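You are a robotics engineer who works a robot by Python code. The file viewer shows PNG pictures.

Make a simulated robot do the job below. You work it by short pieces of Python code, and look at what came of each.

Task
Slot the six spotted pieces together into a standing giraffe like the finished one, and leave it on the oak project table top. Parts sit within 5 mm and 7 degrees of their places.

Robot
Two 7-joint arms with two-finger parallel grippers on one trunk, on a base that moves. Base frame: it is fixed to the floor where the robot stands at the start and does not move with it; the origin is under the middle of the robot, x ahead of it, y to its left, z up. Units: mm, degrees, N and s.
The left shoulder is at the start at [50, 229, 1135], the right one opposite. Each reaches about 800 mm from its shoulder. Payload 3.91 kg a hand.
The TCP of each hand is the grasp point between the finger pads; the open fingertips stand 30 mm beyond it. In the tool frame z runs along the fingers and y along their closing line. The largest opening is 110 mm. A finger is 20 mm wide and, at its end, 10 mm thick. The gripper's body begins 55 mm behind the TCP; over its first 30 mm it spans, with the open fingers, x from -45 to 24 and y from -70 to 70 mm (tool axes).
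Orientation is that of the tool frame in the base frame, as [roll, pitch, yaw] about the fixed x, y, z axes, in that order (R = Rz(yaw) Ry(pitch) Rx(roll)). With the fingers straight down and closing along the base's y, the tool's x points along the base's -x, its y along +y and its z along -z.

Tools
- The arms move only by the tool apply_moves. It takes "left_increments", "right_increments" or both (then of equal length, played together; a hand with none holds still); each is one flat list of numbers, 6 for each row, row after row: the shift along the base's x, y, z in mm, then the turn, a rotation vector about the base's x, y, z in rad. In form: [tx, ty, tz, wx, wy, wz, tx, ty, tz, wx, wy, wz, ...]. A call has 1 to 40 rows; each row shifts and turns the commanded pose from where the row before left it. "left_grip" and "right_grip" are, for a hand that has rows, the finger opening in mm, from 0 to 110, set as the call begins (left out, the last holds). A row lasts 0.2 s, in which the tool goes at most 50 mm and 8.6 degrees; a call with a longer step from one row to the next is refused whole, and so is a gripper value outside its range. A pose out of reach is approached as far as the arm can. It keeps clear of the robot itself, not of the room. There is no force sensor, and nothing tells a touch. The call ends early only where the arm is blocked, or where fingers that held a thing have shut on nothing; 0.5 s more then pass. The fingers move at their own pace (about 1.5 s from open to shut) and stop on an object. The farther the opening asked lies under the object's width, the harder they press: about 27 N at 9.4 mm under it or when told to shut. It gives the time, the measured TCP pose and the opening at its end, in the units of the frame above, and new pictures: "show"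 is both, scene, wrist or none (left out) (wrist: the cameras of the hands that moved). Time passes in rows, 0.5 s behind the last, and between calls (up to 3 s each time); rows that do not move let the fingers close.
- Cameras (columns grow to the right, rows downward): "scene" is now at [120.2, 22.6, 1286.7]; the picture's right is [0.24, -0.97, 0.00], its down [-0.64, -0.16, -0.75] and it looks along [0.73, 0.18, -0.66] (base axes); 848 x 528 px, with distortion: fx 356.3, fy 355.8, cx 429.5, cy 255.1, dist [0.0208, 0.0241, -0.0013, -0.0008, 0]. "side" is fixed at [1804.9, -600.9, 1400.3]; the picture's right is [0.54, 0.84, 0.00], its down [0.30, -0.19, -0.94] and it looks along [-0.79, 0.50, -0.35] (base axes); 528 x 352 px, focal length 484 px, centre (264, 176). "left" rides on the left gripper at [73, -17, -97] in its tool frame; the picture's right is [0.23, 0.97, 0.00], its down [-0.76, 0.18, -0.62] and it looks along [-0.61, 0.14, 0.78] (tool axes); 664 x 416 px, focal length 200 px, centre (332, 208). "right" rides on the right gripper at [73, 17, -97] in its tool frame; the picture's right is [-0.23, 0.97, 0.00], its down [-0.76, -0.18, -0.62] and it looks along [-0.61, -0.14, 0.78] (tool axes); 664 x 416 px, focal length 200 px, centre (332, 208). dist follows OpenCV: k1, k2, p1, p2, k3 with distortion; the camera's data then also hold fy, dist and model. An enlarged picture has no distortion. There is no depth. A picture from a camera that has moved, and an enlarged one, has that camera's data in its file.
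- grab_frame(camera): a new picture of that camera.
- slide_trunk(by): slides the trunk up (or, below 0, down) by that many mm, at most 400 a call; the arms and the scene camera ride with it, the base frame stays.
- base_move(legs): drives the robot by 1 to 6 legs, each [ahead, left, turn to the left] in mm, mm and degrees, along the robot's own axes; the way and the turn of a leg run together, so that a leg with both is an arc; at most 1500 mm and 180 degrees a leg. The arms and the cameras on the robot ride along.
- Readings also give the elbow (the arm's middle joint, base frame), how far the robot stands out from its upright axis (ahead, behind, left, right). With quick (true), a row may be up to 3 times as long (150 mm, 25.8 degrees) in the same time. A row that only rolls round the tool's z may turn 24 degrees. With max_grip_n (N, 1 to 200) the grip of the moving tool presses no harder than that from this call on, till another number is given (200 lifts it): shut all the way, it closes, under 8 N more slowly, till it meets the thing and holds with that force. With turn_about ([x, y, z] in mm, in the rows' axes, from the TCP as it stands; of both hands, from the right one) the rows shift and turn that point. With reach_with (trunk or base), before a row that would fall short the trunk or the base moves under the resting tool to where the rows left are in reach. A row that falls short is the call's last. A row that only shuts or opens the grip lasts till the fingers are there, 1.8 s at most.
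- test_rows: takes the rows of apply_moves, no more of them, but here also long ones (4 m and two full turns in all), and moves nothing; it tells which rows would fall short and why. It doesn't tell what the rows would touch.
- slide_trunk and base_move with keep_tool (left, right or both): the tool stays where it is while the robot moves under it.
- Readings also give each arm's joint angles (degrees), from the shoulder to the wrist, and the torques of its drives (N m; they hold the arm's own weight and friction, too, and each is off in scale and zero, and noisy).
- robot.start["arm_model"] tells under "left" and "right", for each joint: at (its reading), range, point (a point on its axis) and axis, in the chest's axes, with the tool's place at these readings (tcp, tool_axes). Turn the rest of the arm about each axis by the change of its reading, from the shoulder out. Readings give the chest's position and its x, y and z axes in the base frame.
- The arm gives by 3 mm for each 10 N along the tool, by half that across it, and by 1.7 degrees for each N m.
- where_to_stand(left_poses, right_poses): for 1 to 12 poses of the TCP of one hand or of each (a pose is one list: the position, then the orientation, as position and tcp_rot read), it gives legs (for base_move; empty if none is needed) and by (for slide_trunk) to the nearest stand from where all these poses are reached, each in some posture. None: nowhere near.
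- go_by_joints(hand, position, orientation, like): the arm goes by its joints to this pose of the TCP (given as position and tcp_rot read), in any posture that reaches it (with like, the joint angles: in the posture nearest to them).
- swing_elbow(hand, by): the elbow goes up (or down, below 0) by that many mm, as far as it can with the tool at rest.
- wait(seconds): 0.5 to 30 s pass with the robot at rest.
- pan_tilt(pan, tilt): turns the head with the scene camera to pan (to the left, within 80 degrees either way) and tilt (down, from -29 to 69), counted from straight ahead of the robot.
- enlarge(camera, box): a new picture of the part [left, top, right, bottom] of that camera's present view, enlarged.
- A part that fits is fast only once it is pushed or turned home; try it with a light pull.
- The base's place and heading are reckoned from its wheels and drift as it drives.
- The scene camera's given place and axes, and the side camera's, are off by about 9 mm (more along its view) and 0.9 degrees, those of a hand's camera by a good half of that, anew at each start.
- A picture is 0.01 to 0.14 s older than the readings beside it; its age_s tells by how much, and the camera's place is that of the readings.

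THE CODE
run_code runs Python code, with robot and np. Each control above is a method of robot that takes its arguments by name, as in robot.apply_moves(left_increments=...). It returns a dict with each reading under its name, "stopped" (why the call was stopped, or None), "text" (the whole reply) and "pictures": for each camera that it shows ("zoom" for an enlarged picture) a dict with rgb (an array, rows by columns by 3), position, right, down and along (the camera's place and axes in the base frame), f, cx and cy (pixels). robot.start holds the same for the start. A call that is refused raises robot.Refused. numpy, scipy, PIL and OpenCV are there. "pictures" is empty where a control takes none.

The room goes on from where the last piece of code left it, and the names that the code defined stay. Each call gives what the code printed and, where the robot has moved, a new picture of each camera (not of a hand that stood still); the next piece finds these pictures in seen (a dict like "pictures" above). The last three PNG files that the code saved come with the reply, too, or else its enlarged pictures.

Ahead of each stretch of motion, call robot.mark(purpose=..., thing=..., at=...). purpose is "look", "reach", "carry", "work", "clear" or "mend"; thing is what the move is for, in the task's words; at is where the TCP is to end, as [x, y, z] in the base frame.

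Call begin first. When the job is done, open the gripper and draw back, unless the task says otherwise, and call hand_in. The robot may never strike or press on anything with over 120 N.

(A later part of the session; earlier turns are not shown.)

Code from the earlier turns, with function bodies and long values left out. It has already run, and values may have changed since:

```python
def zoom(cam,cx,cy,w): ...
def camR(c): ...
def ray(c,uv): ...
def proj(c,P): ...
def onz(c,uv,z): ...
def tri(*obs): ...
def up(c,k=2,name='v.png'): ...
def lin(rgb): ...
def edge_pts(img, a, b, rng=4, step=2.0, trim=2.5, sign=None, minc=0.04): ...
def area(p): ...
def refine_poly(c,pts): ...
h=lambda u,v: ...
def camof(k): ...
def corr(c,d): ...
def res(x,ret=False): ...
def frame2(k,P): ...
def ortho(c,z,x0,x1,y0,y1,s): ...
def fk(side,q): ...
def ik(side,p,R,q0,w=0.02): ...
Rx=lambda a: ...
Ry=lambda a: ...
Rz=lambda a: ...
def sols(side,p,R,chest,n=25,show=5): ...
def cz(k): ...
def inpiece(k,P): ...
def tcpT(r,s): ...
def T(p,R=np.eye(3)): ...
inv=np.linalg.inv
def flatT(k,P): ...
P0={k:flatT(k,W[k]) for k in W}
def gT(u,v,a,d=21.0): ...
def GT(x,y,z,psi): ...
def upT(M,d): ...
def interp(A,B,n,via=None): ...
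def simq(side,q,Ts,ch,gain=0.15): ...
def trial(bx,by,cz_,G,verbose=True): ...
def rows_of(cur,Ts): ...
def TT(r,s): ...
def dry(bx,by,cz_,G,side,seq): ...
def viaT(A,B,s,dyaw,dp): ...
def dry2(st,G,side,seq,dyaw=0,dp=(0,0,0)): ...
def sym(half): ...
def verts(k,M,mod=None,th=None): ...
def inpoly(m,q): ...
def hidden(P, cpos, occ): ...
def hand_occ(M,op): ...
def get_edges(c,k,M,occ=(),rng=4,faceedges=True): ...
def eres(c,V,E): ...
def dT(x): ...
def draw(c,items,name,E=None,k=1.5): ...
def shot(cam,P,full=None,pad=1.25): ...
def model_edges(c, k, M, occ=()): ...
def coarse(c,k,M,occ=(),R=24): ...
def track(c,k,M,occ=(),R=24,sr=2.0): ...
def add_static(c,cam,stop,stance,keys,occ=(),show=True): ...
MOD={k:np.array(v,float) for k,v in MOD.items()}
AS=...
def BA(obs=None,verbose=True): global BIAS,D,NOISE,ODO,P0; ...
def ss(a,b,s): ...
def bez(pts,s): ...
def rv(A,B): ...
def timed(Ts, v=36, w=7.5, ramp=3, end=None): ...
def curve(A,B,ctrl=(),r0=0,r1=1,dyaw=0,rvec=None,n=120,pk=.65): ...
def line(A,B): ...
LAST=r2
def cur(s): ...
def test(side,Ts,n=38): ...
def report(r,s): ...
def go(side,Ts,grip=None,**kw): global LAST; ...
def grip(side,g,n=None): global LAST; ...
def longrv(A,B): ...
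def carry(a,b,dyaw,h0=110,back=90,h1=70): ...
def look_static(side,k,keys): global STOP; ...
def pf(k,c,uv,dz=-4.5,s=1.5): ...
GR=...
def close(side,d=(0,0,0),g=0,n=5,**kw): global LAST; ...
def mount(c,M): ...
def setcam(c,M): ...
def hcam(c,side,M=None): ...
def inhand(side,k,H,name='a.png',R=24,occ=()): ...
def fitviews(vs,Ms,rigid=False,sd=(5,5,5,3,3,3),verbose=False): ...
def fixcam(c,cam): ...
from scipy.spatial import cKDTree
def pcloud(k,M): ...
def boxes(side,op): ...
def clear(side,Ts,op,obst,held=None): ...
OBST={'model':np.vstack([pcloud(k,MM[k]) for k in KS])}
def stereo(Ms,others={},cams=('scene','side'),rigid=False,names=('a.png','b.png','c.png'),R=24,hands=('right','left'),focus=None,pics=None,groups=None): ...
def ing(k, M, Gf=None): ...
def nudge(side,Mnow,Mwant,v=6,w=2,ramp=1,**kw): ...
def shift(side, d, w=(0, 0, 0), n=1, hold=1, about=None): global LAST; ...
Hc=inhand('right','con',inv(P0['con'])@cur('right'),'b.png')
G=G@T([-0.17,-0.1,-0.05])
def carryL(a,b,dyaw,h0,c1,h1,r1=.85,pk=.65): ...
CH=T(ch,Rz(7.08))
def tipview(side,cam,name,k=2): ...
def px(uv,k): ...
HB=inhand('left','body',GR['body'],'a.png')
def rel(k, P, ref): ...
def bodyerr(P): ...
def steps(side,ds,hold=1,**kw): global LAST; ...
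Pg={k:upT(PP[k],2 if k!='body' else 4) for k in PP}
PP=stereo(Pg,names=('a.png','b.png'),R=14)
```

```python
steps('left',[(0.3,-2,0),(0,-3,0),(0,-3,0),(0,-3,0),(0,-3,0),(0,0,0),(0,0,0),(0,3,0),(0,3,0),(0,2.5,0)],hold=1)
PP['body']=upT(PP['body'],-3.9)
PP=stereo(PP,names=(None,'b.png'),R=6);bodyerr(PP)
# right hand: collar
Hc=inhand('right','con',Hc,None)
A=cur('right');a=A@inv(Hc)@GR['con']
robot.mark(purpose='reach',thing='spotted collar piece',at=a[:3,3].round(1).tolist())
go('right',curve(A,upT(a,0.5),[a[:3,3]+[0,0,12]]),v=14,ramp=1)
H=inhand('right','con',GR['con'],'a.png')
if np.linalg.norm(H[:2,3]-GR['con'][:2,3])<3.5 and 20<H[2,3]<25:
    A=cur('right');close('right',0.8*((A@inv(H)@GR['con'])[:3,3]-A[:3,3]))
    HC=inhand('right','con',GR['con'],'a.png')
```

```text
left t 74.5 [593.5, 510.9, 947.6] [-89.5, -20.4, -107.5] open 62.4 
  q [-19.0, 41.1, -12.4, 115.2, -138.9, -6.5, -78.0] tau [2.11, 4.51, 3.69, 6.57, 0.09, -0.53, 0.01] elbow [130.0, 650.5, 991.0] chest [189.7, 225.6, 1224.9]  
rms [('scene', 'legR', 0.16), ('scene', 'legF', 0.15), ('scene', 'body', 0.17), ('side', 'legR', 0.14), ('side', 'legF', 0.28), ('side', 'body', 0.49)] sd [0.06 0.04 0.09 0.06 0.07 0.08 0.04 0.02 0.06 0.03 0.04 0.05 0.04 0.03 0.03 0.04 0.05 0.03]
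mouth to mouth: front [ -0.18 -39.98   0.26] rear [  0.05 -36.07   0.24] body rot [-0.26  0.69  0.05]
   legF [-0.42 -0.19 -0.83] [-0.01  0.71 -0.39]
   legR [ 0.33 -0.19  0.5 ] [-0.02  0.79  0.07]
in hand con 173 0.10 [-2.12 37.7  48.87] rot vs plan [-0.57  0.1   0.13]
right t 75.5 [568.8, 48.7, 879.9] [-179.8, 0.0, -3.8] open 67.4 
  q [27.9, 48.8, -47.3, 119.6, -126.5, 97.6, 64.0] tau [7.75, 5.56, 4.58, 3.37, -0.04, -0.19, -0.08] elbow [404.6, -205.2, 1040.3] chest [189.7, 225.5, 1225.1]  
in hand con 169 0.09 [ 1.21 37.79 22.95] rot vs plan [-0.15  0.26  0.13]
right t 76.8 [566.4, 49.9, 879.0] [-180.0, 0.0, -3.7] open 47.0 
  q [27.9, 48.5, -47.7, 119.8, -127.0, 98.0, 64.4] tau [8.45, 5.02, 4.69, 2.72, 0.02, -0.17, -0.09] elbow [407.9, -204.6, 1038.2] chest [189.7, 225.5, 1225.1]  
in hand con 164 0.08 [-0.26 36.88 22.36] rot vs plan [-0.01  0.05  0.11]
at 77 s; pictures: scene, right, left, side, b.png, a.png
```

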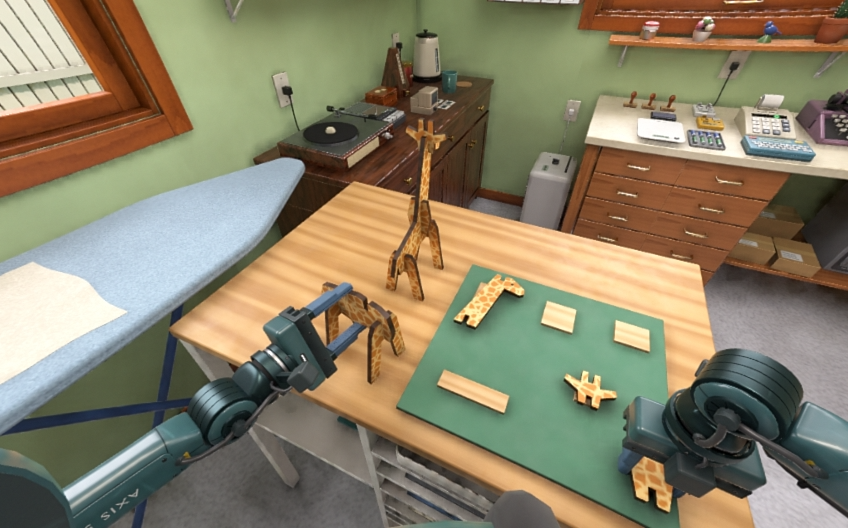

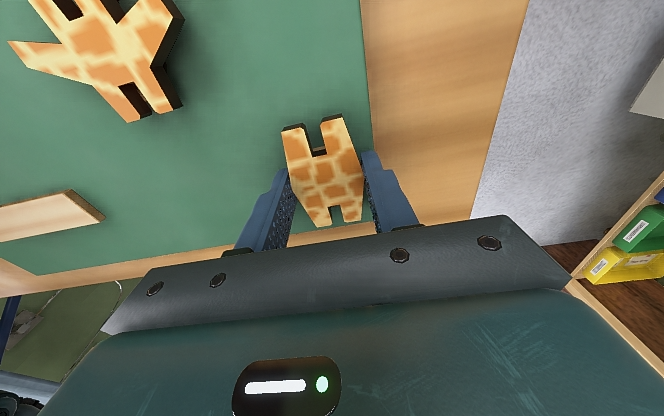

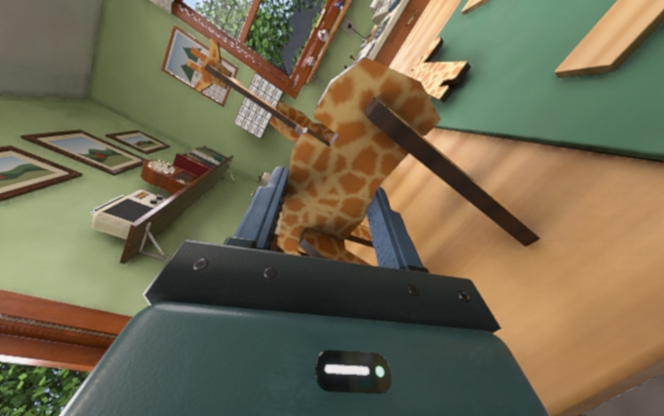

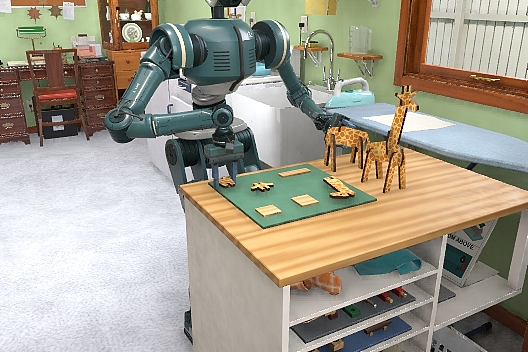

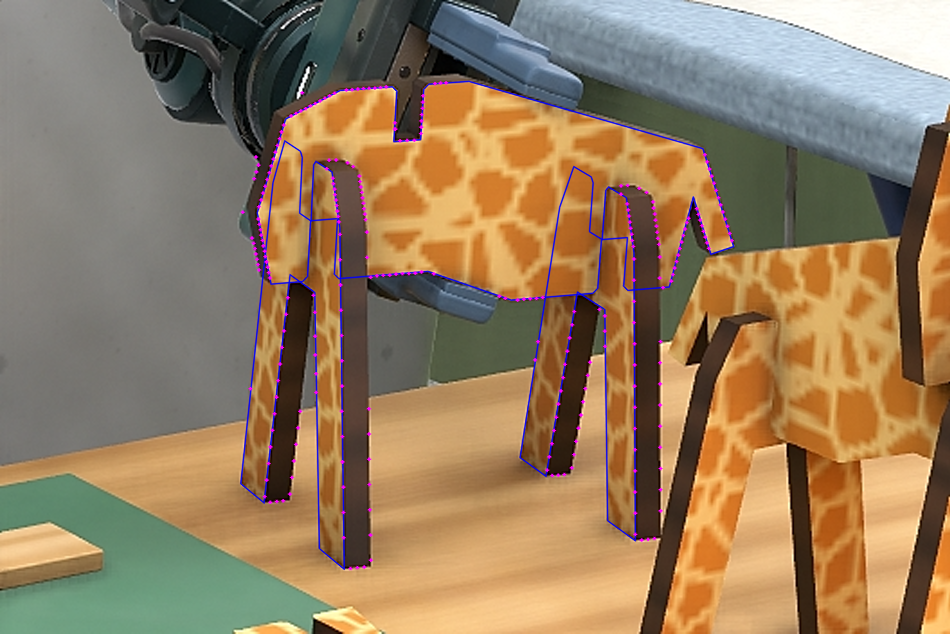

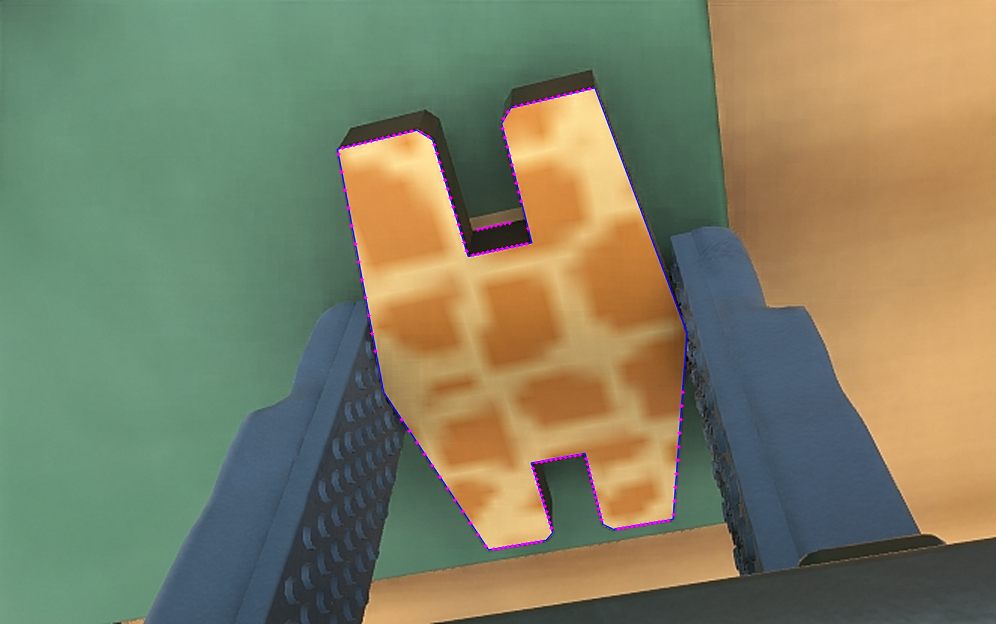

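```python
def setG(P):
    global G
    e,w_=ing('body',P['body']);G=G@T([e[0],0,e[2]],Ry(w_[1]))
setG(PP);PL=dict(PP)
for k in PL: OBST[k]=pcloud(k,PL[k])
def handcloud(s):
    P=np.vstack([np.stack(np.meshgrid(*[np.linspace(l,h_,int((h_-l)/6)+2) for l,h_ in zip(lo,hi)]),-1).reshape(-1,3) for lo,hi in boxes(s,LAST[s+'_opening']).values()]);M=cur(s);return P@M[:3,:3].T+M[:3,3]
del OBST['flat con']
A=cur('right');b=T(G[:3,:3]@[-1,0,1.2])@upT(G@AS['con']@HC,46);kd=cKDTree(pcloud('con',inv(HC)))
for dy in (10,18,26,0):
    p=carry(A,b,dy,150,70,50);t=test('right',p+line(b,upT(b,-50)));print(dy,t)
    if 'every' in t: break
cl=clear('right',p[::3],48,{**OBST,'left':handcloud('left')},kd);print(cl)
print(clear('right',[upT(b,-46)],70,{'left':handcloud('left'),'F':OBST['legF'],'B':OBST['body']}))
def jerr(P,up_,mu,lo,ml):
    e=(inv(G)@P[up_]@[*mu,0,1])[:3]-(inv(G)@P[lo]@[*ml,0,1])[:3];print('mouth to mouth',e,up_,'rot',ing(up_,P[up_])[1],lo,*ing(lo,P[lo]));return e
if 'every' in t and min(v[0] for k,v in cl.items() if isinstance(v,tuple))>8:
    robot.mark(purpose='carry',thing='spotted collar piece',at=(G@AS['con']@HC)[:3,3].round(1).tolist())
    go('right',p,v=30,w=6.5,end=4)
    PP=stereo({'body':PL['body'],'con':upT(G@AS['con'],46)},PL,R=30);jerr(PP,'con',(0,0),'body',(-27,42))
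```

```text
10 every row is in reach
{'model': (113.8, 'f+', 40), 'flat neck': (157.2, 'palm', 40), 'flat ears': (55.7, 'held', 2), 'legR': (80.9, 'held', 40), 'legF': (37.5, 'held', 40), 'body': (10.3, 'held', 40), 'left': (33.1, 'held', 40), 'hand over table': np.float64(40.8), 'piece over table': [13, 55, 86, 109, 127, 143, 156, 166, 171, 168, 156]}
{'left': (26.0, 'f-', 0), 'F': (18.8, 'F+', 0), 'B': (26.4, 'box', 0), 'hand over table': np.float64(98.9)}
right t 82.1 [600.4, 449.1, 1032.3] [-69.6, -89.7, -37.3] open 47.0 
  q [32.6, 9.5, -60.9, 98.4, -143.5, 15.0, -2.3] tau [10.61, -3.93, 4.17, 4.57, 0.17, -1.15, -0.14] elbow [444.5, -5.8, 971.2] chest [189.6, 225.6, 1225.2]  
rms [('scene', 'body', 0.22), ('scene', 'con', 0.17), ('side', 'body', 0.28), ('side', 'con', 0.21)] sd [0.11 0.11 0.05 0.06 0.16 0.08 0.04 0.03 0.05 0.05 0.07 0.08]
mouth to mouth [ 1.1   9.72 -1.02] con rot [-0.09  0.04 -0.06] body [ 0.18 -0.19  0.58] [-0.23  0.06  0.08]
at 82 s; pictures: scene, right, side, a.png, b.png
```

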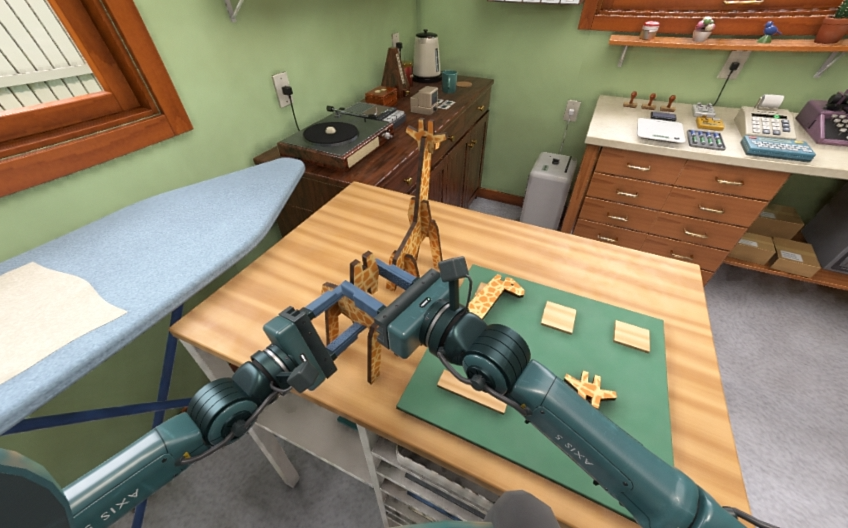

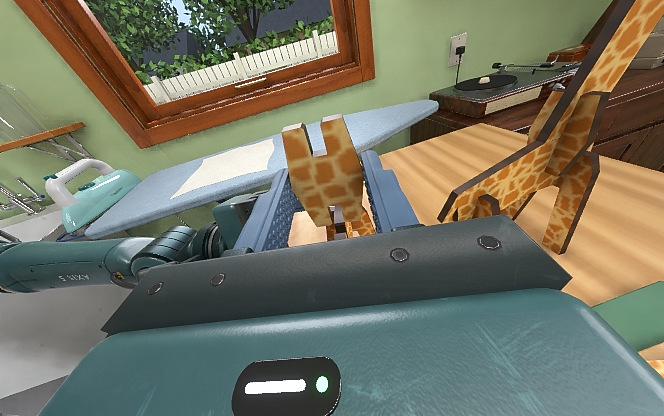

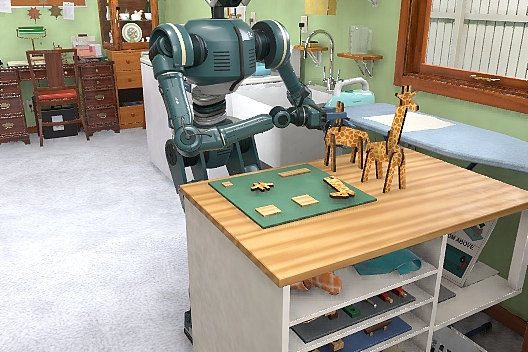

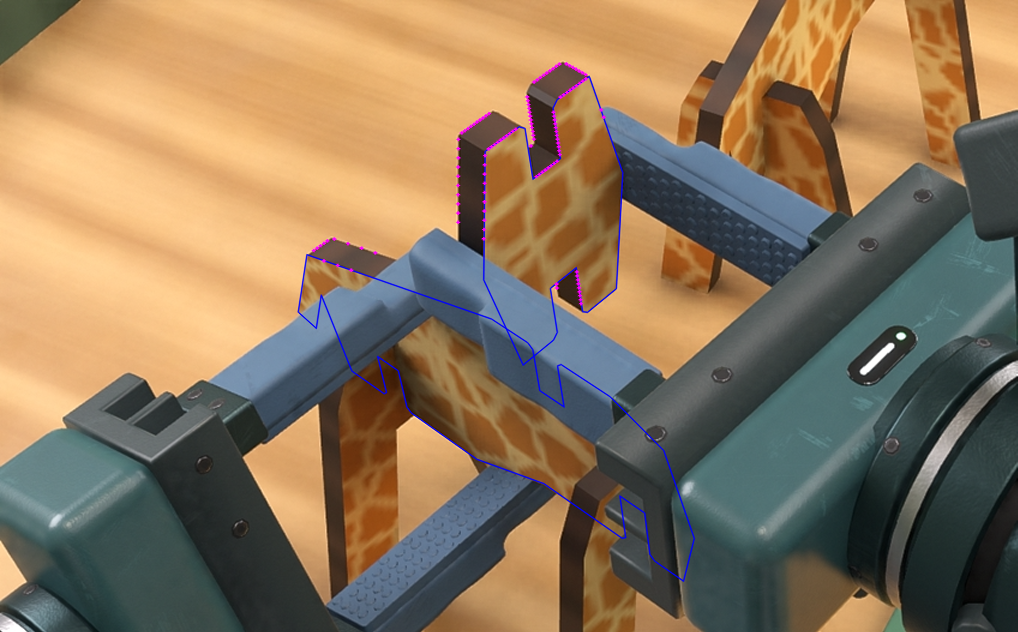

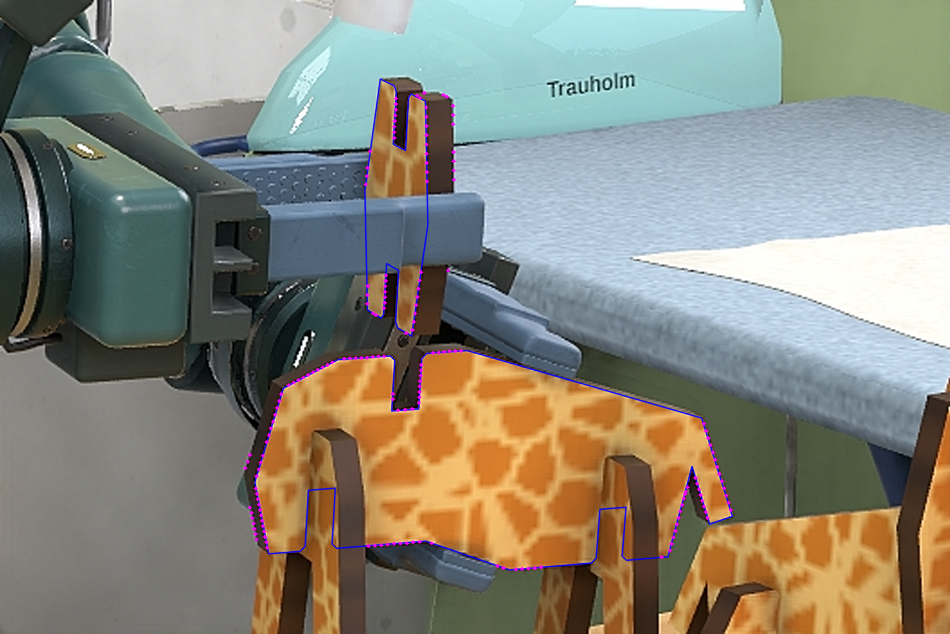

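```python
steps('right',[(-0.4,-2,0.5),(-0.4,-2.5,0.4),(0,-2,0)],hold=1)
PP=stereo({'body':PP['body'],'legF':PL['legF'],'legR':PL['legR'],'con':upT(G@AS['con'],39)},PL,R=14,names=(None,'b.png'));jerr(PP,'con',(0,0),'body',(-27,42));bodyerr(PP)
def peek(side,pt,r=22,name='a.png'):
    P=np.array(pt)+np.array([[x,y,z] for x in(-r,r) for y in(-r,r) for z in(-r,r)]);c=shot(side,P,None,1.0);up(c,2,name);return c
c=peek('right',(G@[-27,150,0,1])[:3])
```

```text
right t 83.0 [599.1, 451.6, 1024.6] [-0.6, -89.5, -106.3] open 47.0 
  q [32.5, 9.4, -61.7, 97.1, -143.3, 13.2, -2.9] tau [10.87, -2.8, 4.18, 4.68, 0.12, -1.08, -0.09] elbow [444.5, -5.8, 971.2] chest [189.6, 225.5, 1225.2]  
rms [('scene', 'body', 0.2), ('scene', 'legF', 0.18), ('scene', 'legR', 0.16), ('scene', 'con', 0.15), ('side', 'body', 0.34), ('side', 'legF', 0.17), ('side', 'legR', 0.14), ('side', 'con', 0.26)] sd [0.12 0.12 0.08 0.09 0.22 0.11 0.25 0.21 0.15 0.18 0.21 0.12 0.1  0.07 0.15 0.1  0.12 0.12 0.05 0.04 0.08 0.08 0.09 0.11]
mouth to mouth [-1.08  2.86 -1.26] con rot [ 0.15 -0.05 -0.3 ] body [ 0.2  -0.25  0.64] [-0.26  0.05  0.07]
mouth to mouth: front [  0.   -39.97   0.04] rear [ -0.01 -36.2    0.4 ] body rot [-0.26  0.05  0.07]
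   legF [-0.45 -0.28  0.5 ] [ 0.09  0.04 -0.31]
   legR [ 0.16 -0.18  0.54] [-0.03  0.01 -0.05]
at 83 s; pictures: scene, right, side, b.png, a.png
```

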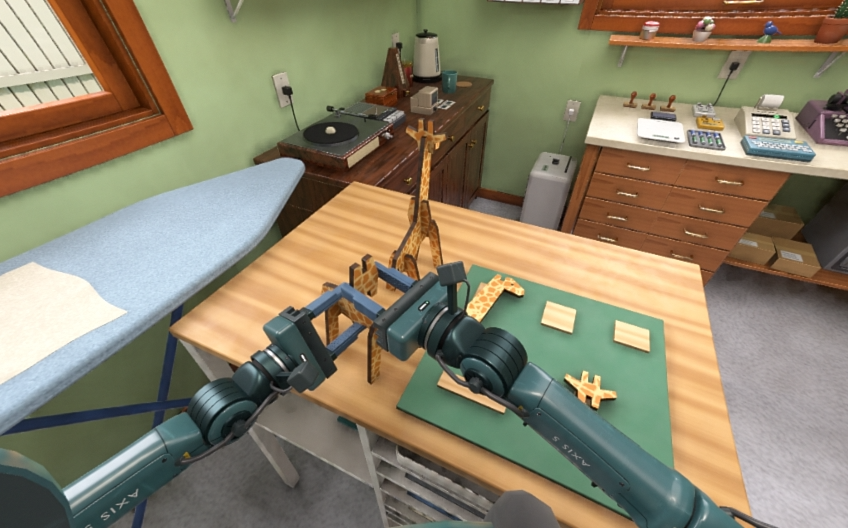

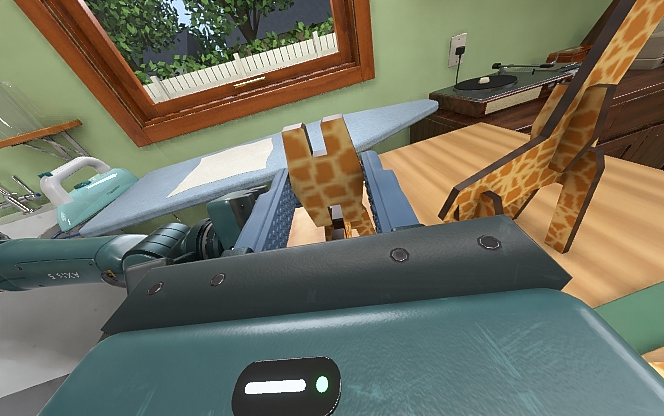

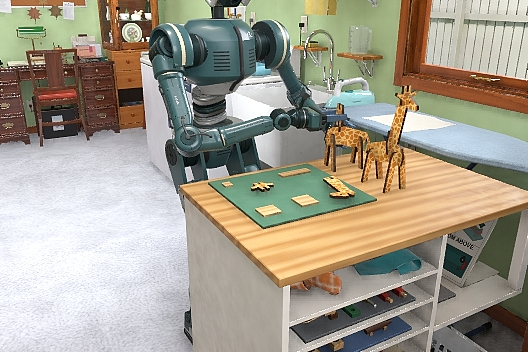

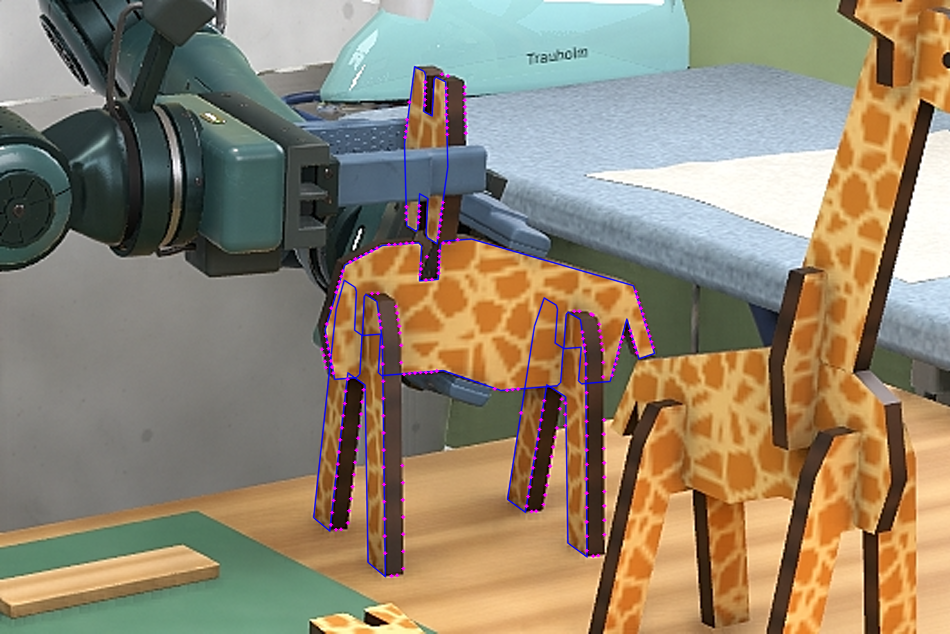

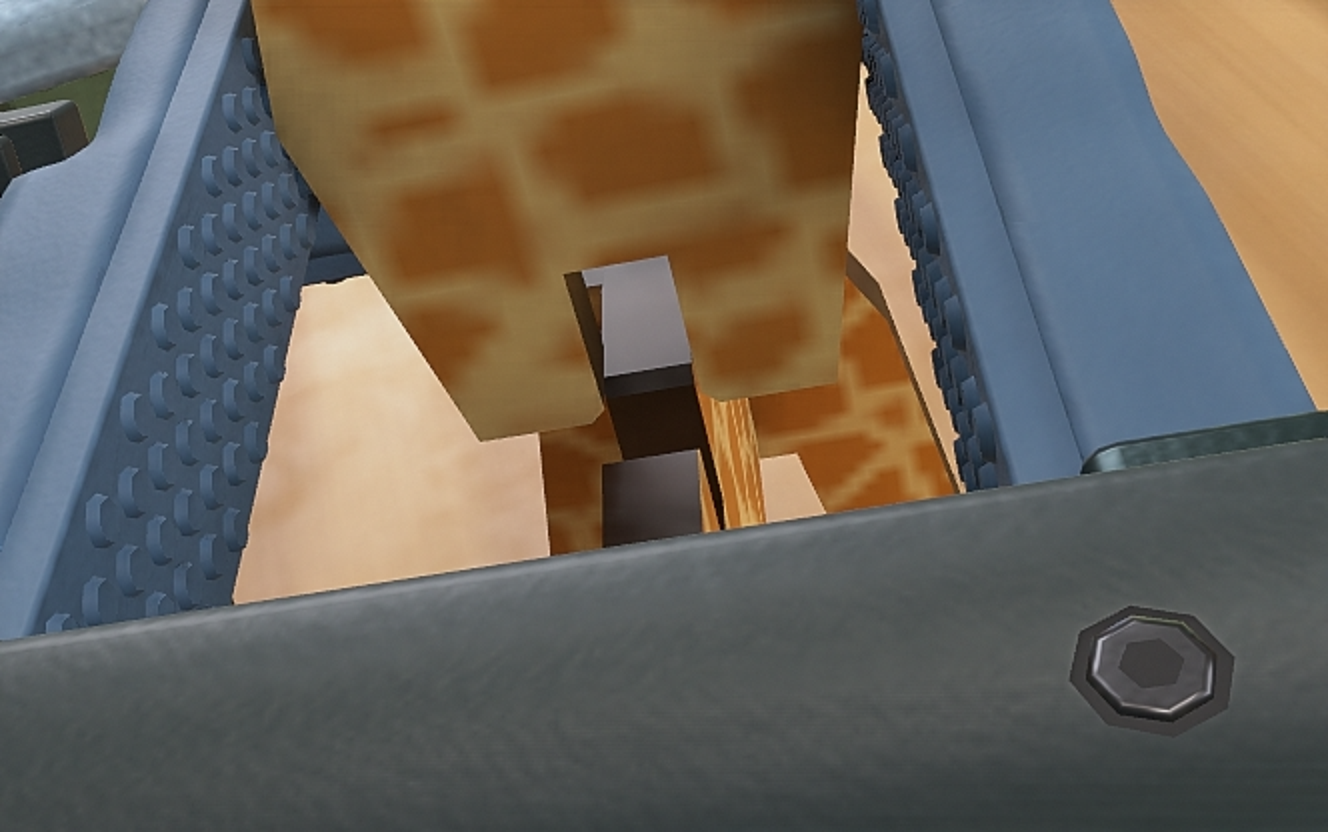

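```python
cc=hcam(c,'right',PP['con']@HC);N=len(MOD['body'])
print('body',((proj(cc,verts('body',PP['body'])[[7,7+N,2,2+N]])+.5)*2-.5).round(0).tolist(),'con',((proj(cc,verts('con',PP['con'])[[0,15,14,11]])+.5)*2-.5).round(0).tolist())
steps('right',[(1.0,-0.8,1.1),(0,-1.4,0)],hold=1)
def meas(P,up_,mu,lo,ml,dz,R=12,names=(None,'b.png')):
    P=dict(P);P[up_]=upT(P[up_],dz);Q=stereo({k:P[k] for k in(lo,up_)},P,R=R,names=names);P.update(Q);return P,jerr(P,up_,mu,lo,ml)
PP,e=meas(PP,'con',(0,0),'body',(-27,42),-2.2)
```

```text
body [[602.0, 464.0], [697.0, 449.0], [602.0, 376.0], [691.0, 361.0]] con [[480.0, 441.0], [563.0, 273.0], [666.0, 255.0], [837.0, 382.0]]
right t 83.8 [599.1, 451.0, 1022.2] [2.5, -89.6, -109.6] open 47.0 
  q [32.3, 9.7, -61.8, 97.2, -143.3, 12.9, -3.1] tau [9.89, -3.4, 3.88, 4.33, 0.11, -1.2, -0.17] elbow [440.3, -11.4, 970.5] chest [189.6, 225.5, 1225.2]  
rms [('scene', 'body', 0.18), ('scene', 'con', 0.18), ('side', 'body', 0.14), ('side', 'con', 0.15)] sd [0.05 0.05 0.03 0.05 0.1  0.05 0.03 0.02 0.04 0.04 0.05 0.07]
mouth to mouth [-0.04  1.04 -0.77] con rot [ 0.16  0.02 -0.32] body [ 0.17 -0.22  0.73] [-0.28  0.01  0.1 ]
at 84 s; pictures: scene, right, side, b.png
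```

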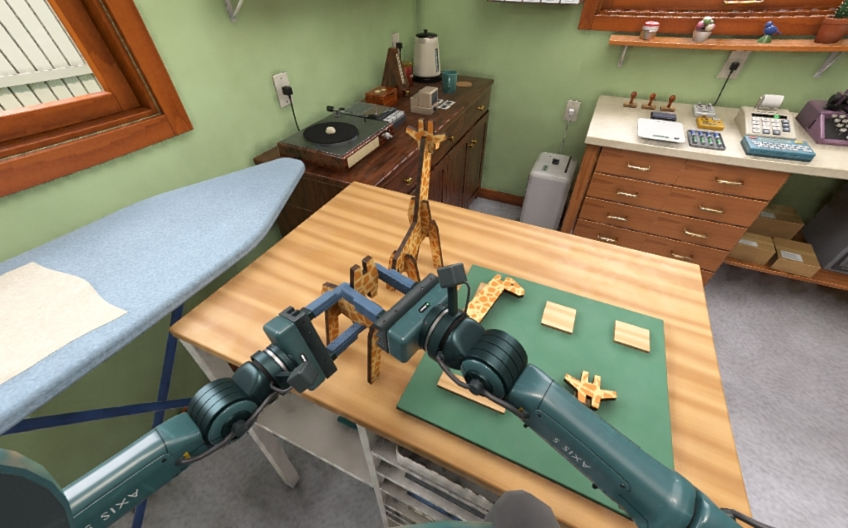

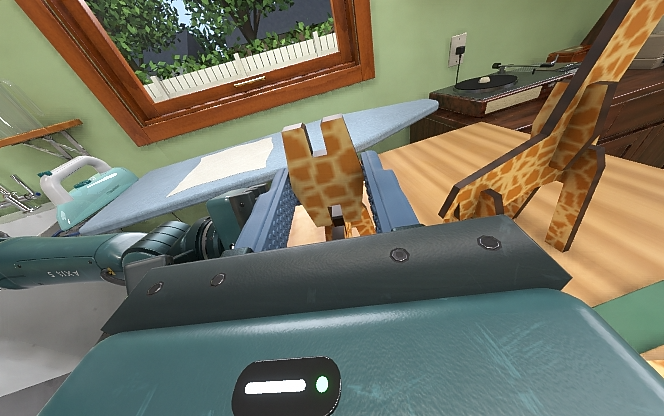

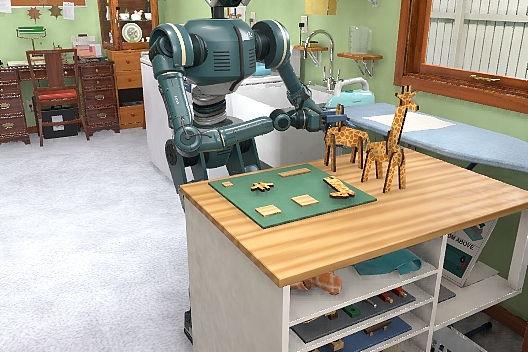

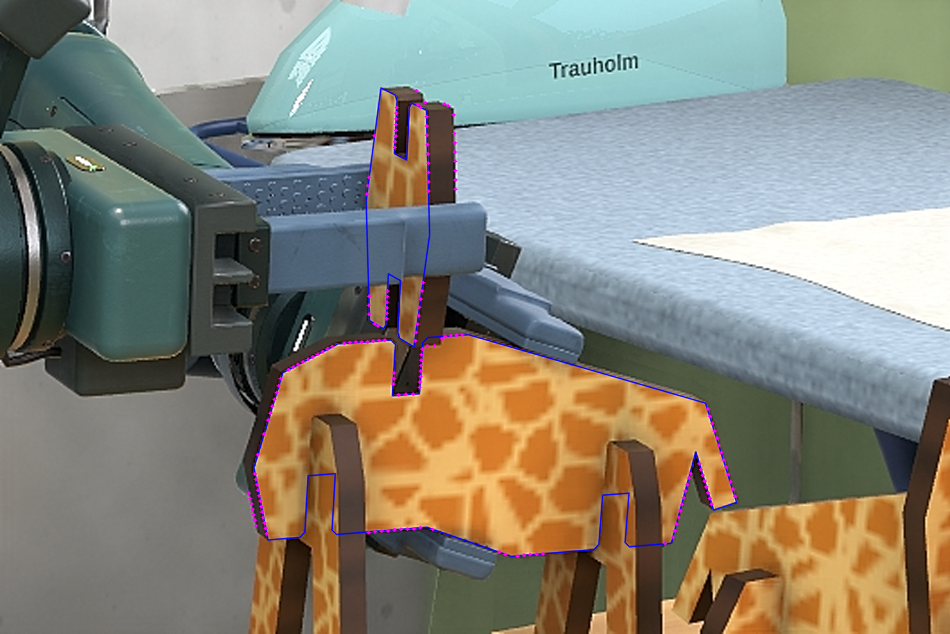

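```python
robot.mark(purpose='work',thing='spotted collar piece into the body',at=(G@AS['con']@HC)[:3,3].round(1).tolist())
steps('right',[(0,-1,0.7),(0,-2,0),(0,-3,0),(0,-4,0),(0,-4,0),(0,-2,0)],hold=1)
PP,e=meas(PP,'con',(0,0),'body',(-27,42),-16)
if abs(e[0])<1.2 and abs(e[2])<1.2 and e[1]<-12:
    steps('right',[(-e[0]*.8,-1.5,-e[2]*.8),(0,-1.5,0),(0,-1.5,0),(0,-1.5,0),(0,-2,0)],hold=1)
    PP,e=meas(PP,'con',(0,0),'body',(-27,42),-7.5,R=16)
```

```text
right t 85.6 [596.8, 451.8, 1005.3] [3.0, -89.6, -110.0] open 47.0 
  q [31.0, 9.5, -62.2, 95.2, -138.9, 10.7, -8.9] tau [10.26, -2.69, 3.83, 4.47, 0.14, -1.15, -0.11] elbow [438.5, -10.3, 965.6] chest [189.6, 225.5, 1225.1]  
rms [('scene', 'body', 0.14), ('scene', 'con', 0.24), ('side', 'body', 0.32), ('side', 'con', 0.36)] sd [0.08 0.08 0.04 0.06 0.19 0.06 0.06 0.04 0.05 0.09 0.12 0.09]
mouth to mouth [ -0.18 -15.7    0.63] con rot [ 0.05  0.15 -0.45] body [ 0.09 -0.21  0.73] [-0.23  0.04  0.07]
right t 87.2 [598.5, 450.7, 999.1] [1.7, -89.7, -108.8] open 47.0 
  q [31.2, 9.9, -63.2, 94.1, -138.3, 9.0, -9.2] tau [9.39, -2.73, 4.46, 4.83, 0.0, -0.86, -0.12] elbow [436.0, -12.7, 967.9] chest [189.5, 225.6, 1225.1]  
rms [('scene', 'body', 0.16), ('scene', 'con', 0.17), ('side', 'body', 0.38), ('side', 'con', 0.25)] sd [0.09 0.08 0.07 0.1  0.22 0.05 0.05 0.04 0.05 0.08 0.11 0.08]
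mouth to mouth [ -0.04 -23.35   0.03] con rot [ 0.11  0.12 -0.54] body [ 0.61 -0.18  0.64] [-0.24  0.03  0.07]
at 87 s; pictures: scene, right, side, b.png
```

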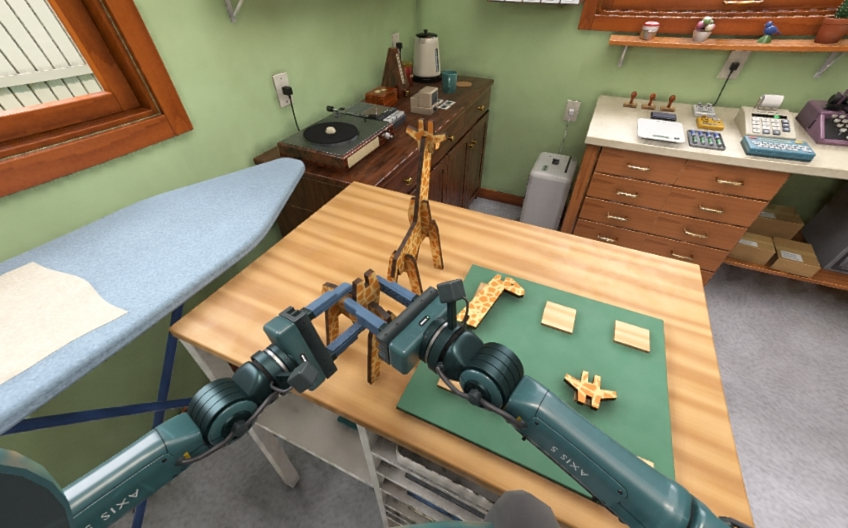

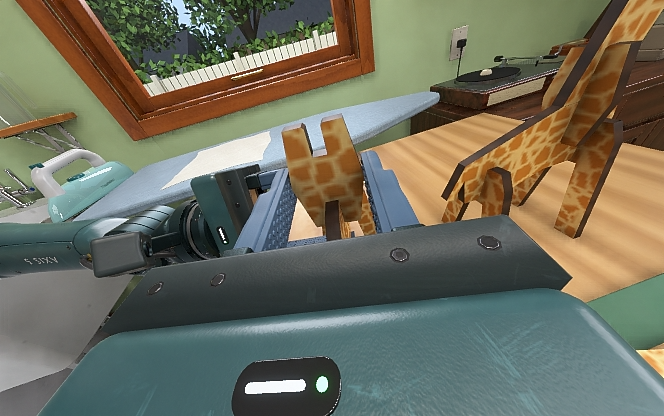

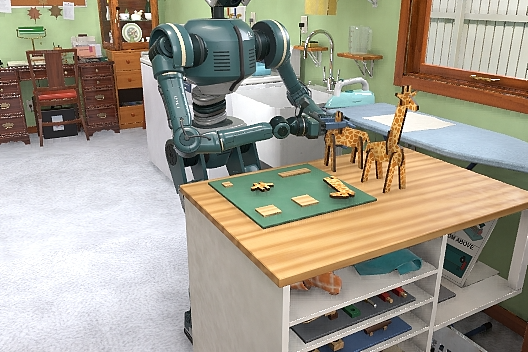

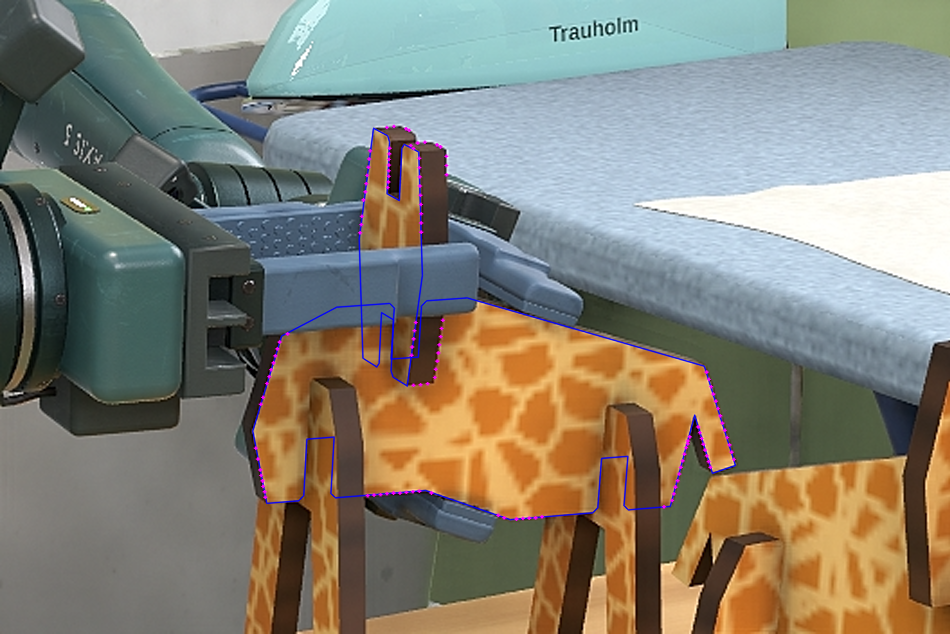

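```python
steps('right',[(-0.4,-3,0),(0,-4,0),(0,-4,0),(0,-3,0),(0,-3,0),(0,0,0),(0,0,0),(0,3.2,0)],hold=1)
PP,e=meas(PP,'con',(0,0),'body',(-27,42),-12.6,R=10)
```

```text
right t 89.4 [598.1, 451.7, 986.7] [0.4, -89.5, -107.4] open 47.0 
  q [31.7, 10.3, -65.0, 92.3, -137.1, 6.4, -9.8] tau [8.54, -0.87, 4.12, 3.32, -0.02, -0.44, -0.11] elbow [437.9, -13.0, 968.0] chest [189.4, 225.5, 1225.1]  
rms [('scene', 'body', 0.17), ('scene', 'con', 0.18), ('side', 'body', 0.38), ('side', 'con', 0.53)] sd [0.07 0.07 0.07 0.1  0.18 0.04 0.06 0.04 0.05 0.09 0.12 0.09]
mouth to mouth [ -0.4  -35.9    0.12] con rot [ 0.16  0.12 -0.81] body [ 0.43 -0.25  0.79] [-0.32  0.03  0.02]
at 89 s; pictures: scene, right, side, b.png
```

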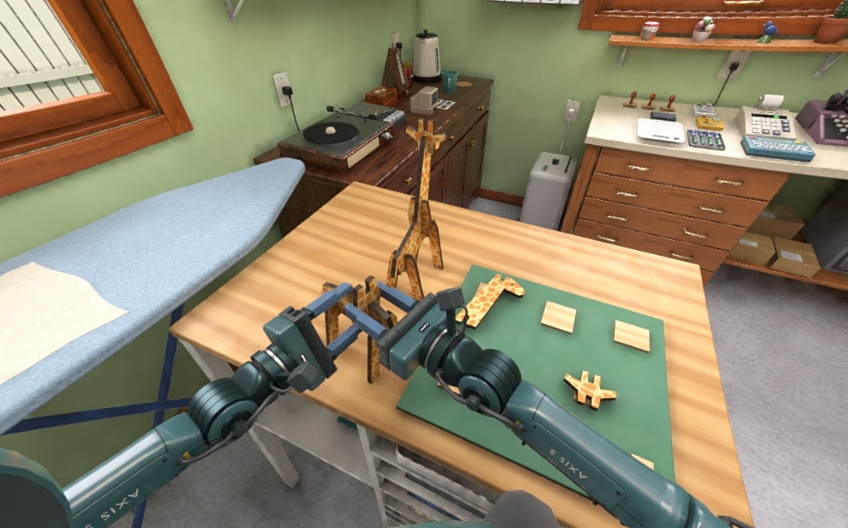

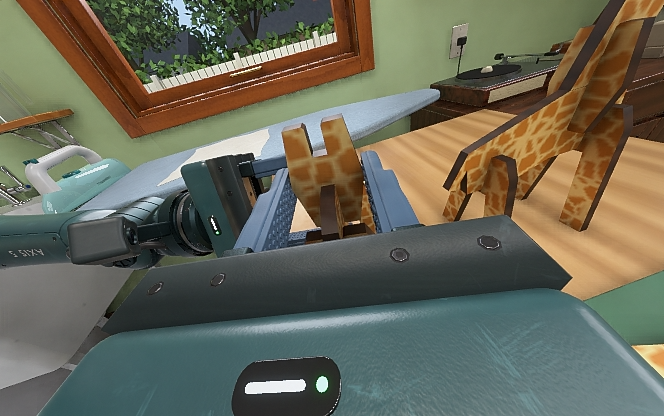

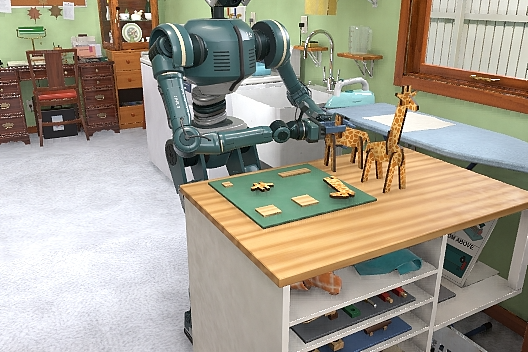

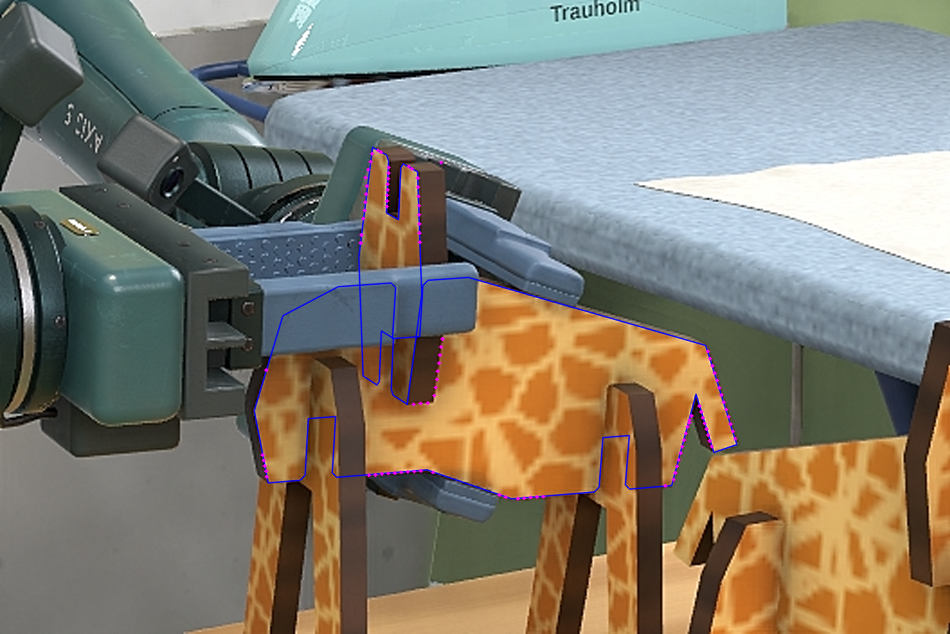

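```python
PL=dict(PP);OBST['con']=pcloud('con',PL['con'])
def armclear(side,Ts,P,q=None):
    q=np.array(LAST[side+'_joint angles']) if q is None else q
    q,o=simq(side,q,[inv(CH)@M for M in Ts],np.zeros(3));best=[]
    for row in o:
        pts=fk(side,row[:7])[2]@CH[:3,:3].T+CH[:3,3];d=[]
        for a,b,r in((pts[1],pts[3],62),(pts[3],pts[5],48)):
            t=np.clip((P-a)@(b-a)/((b-a)@(b-a)),0,1);d.append(np.linalg.norm(P-a-t[:,None]*(b-a),axis=1).min()-r)
        best.append(min(d))
    return round(min(best),1),int(np.argmin(best)),q.round(0),(CH@np.r_[o[-1,8:],1])[:3].round(0),round(o[:,7].max(),1)
ALL=lambda *ex:np.vstack([v for k,v in OBST.items() if k not in ex])
A=cur('right');bbR=A@T([8,0,-65]);aE=P0['ears']@GR['ears'];hvE=upT(aE,24)
for dy in (8,16,0,24):
    pR=carry(hvE,bbR,dy,80,50,30)[::-1];t=test('right',line(A,bbR)+pR+line(hvE,aE));print(dy,t)
    if 'every' in t: break
print(clear('right',line(A,bbR)+pR[::3],94,{**OBST,'left':handcloud('left')}),armclear('right',line(A,bbR)[::3]+pR[::4],ALL()))
A=cur('left');bbL=A@T([0,0,-45]);aN=P0['neck']@GR['neck'];hvN=upT(aN,24)
for dy,c1,h1 in[(-10,(0,-60,150),120),(-20,(0,-60,150),120),(-20,(-40,-100,120),140),(-10,(0,-40,220),160),(0,(0,-60,150),120)]:
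    pL=carryL(hvN,bbL,dy,150,np.array(c1),h1)[::-1];t=test('left',line(A,bbL)+pL+line(hvN,aN));print(dy,c1,t)
    print('  ',clear('left',pL[::3],86,OBST),armclear('left',line(A,bbL)[::3]+pL[::4]+[aN],ALL()))
```

```text
8 every row is in reach
{'model': (77.0, 'f+', 0), 'flat neck': (118.4, 'palm', 0), 'flat ears': (15.0, 'f+', 51), 'legR': (72.7, 'f+', 0), 'legF': (27.9, 'F+', 0), 'body': (25.6, 'box', 0), 'con': (20.2, 'f+', 0), 'left': (21.2, 'f-', 0), 'hand over table': np.float64(66.0)} (np.float64(117.6), 0, array([  55.,   35.,  -67.,   97., -117.,   94.,   66.]), array([ 508., -131., 1080.]), np.float64(0.0))
-10 (0, -60, 150) every row is in reach
   {'model': (58.2, 'palm', 40), 'flat neck': (26.0, 'f-', 40), 'flat ears': (134.3, 'f+', 40), 'legR': (42.8, 'f+', 0), 'legF': (10.9, 'f+', 8), 'body': (0.0, 'f+', 10), 'con': (0.0, 'f+', 7), 'hand over table': np.float64(30.6)} (np.float64(37.3), 35, array([  69.,    2.,  -78.,   45., -112.,   83.,   19.]), array([ 501.,  487., 1116.]), np.float64(0.3))
-20 (0, -60, 150) every row is in reach
   {'model': (58.2, 'palm', 40), 'flat neck': (26.0, 'f-', 40), 'flat ears': (134.3, 'f+', 40), 'legR': (42.8, 'f+', 0), 'legF': (10.4, 'f+', 8), 'body': (0.0, 'f+', 10), 'con': (0.0, 'f+', 7), 'hand over table': np.float64(30.6)} (np.float64(35.3), 35, array([  68.,    2.,  -75.,   45., -115.,   84.,   18.]), array([ 499.,  486., 1111.]), np.float64(0.0))
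-20 (-40, -100, 120) every row is in reach
   {'model': (58.2, 'palm', 40), 'flat neck': (26.0, 'f-', 40), 'flat ears': (134.3, 'f+', 40), 'legR': (42.8, 'f+', 0), 'legF': (8.8, 'f+', 7), 'body': (0.4, 'f+', 11), 'con': (0.0, 'f+', 7), 'hand over table': np.float64(30.6)} (np.float64(35.6), 35, array([  68.,    2.,  -76.,   45., -115.,   84.,   19.]), array([ 499.,  486., 1112.]), np.float64(0.0))
-10 (0, -40, 220) every row is in reach
   {'model': (58.2, 'palm', 40), 'flat neck': (26.0, 'f-', 40), 'flat ears': (134.3, 'f+', 40), 'legR': (42.8, 'f+', 0), 'legF': (23.6, 'f+', 5), 'body': (12.3, 'f+', 8), 'con': (0.0, 'f+', 6), 'hand over table': np.float64(30.6)} (np.float64(36.8), 35, array([  69.,    2.,  -78.,   45., -113.,   83.,   19.]), array([ 501.,  487., 1115.]), np.float64(0.0))
0 (0, -60, 150) every row is in reach
   {'model': (58.2, 'palm', 40), 'flat neck': (26.0, 'f-', 40), 'flat ears': (134.3, 'f+', 40), 'legR': (42.8, 'f+', 0), 'legF': (11.4, 'f+', 8), 'body': (0.0, 'f+', 10), 'con': (0.0, 'f+', 7), 'hand over table': np.float64(30.6)} (np.float64(54.9), 35, array([  78.,    2., -100.,   45.,  -92.,   74.,   21.]), array([ 512.,  489., 1153.]), np.float64(33.8))
at 89 s; pictures: scene, side
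```

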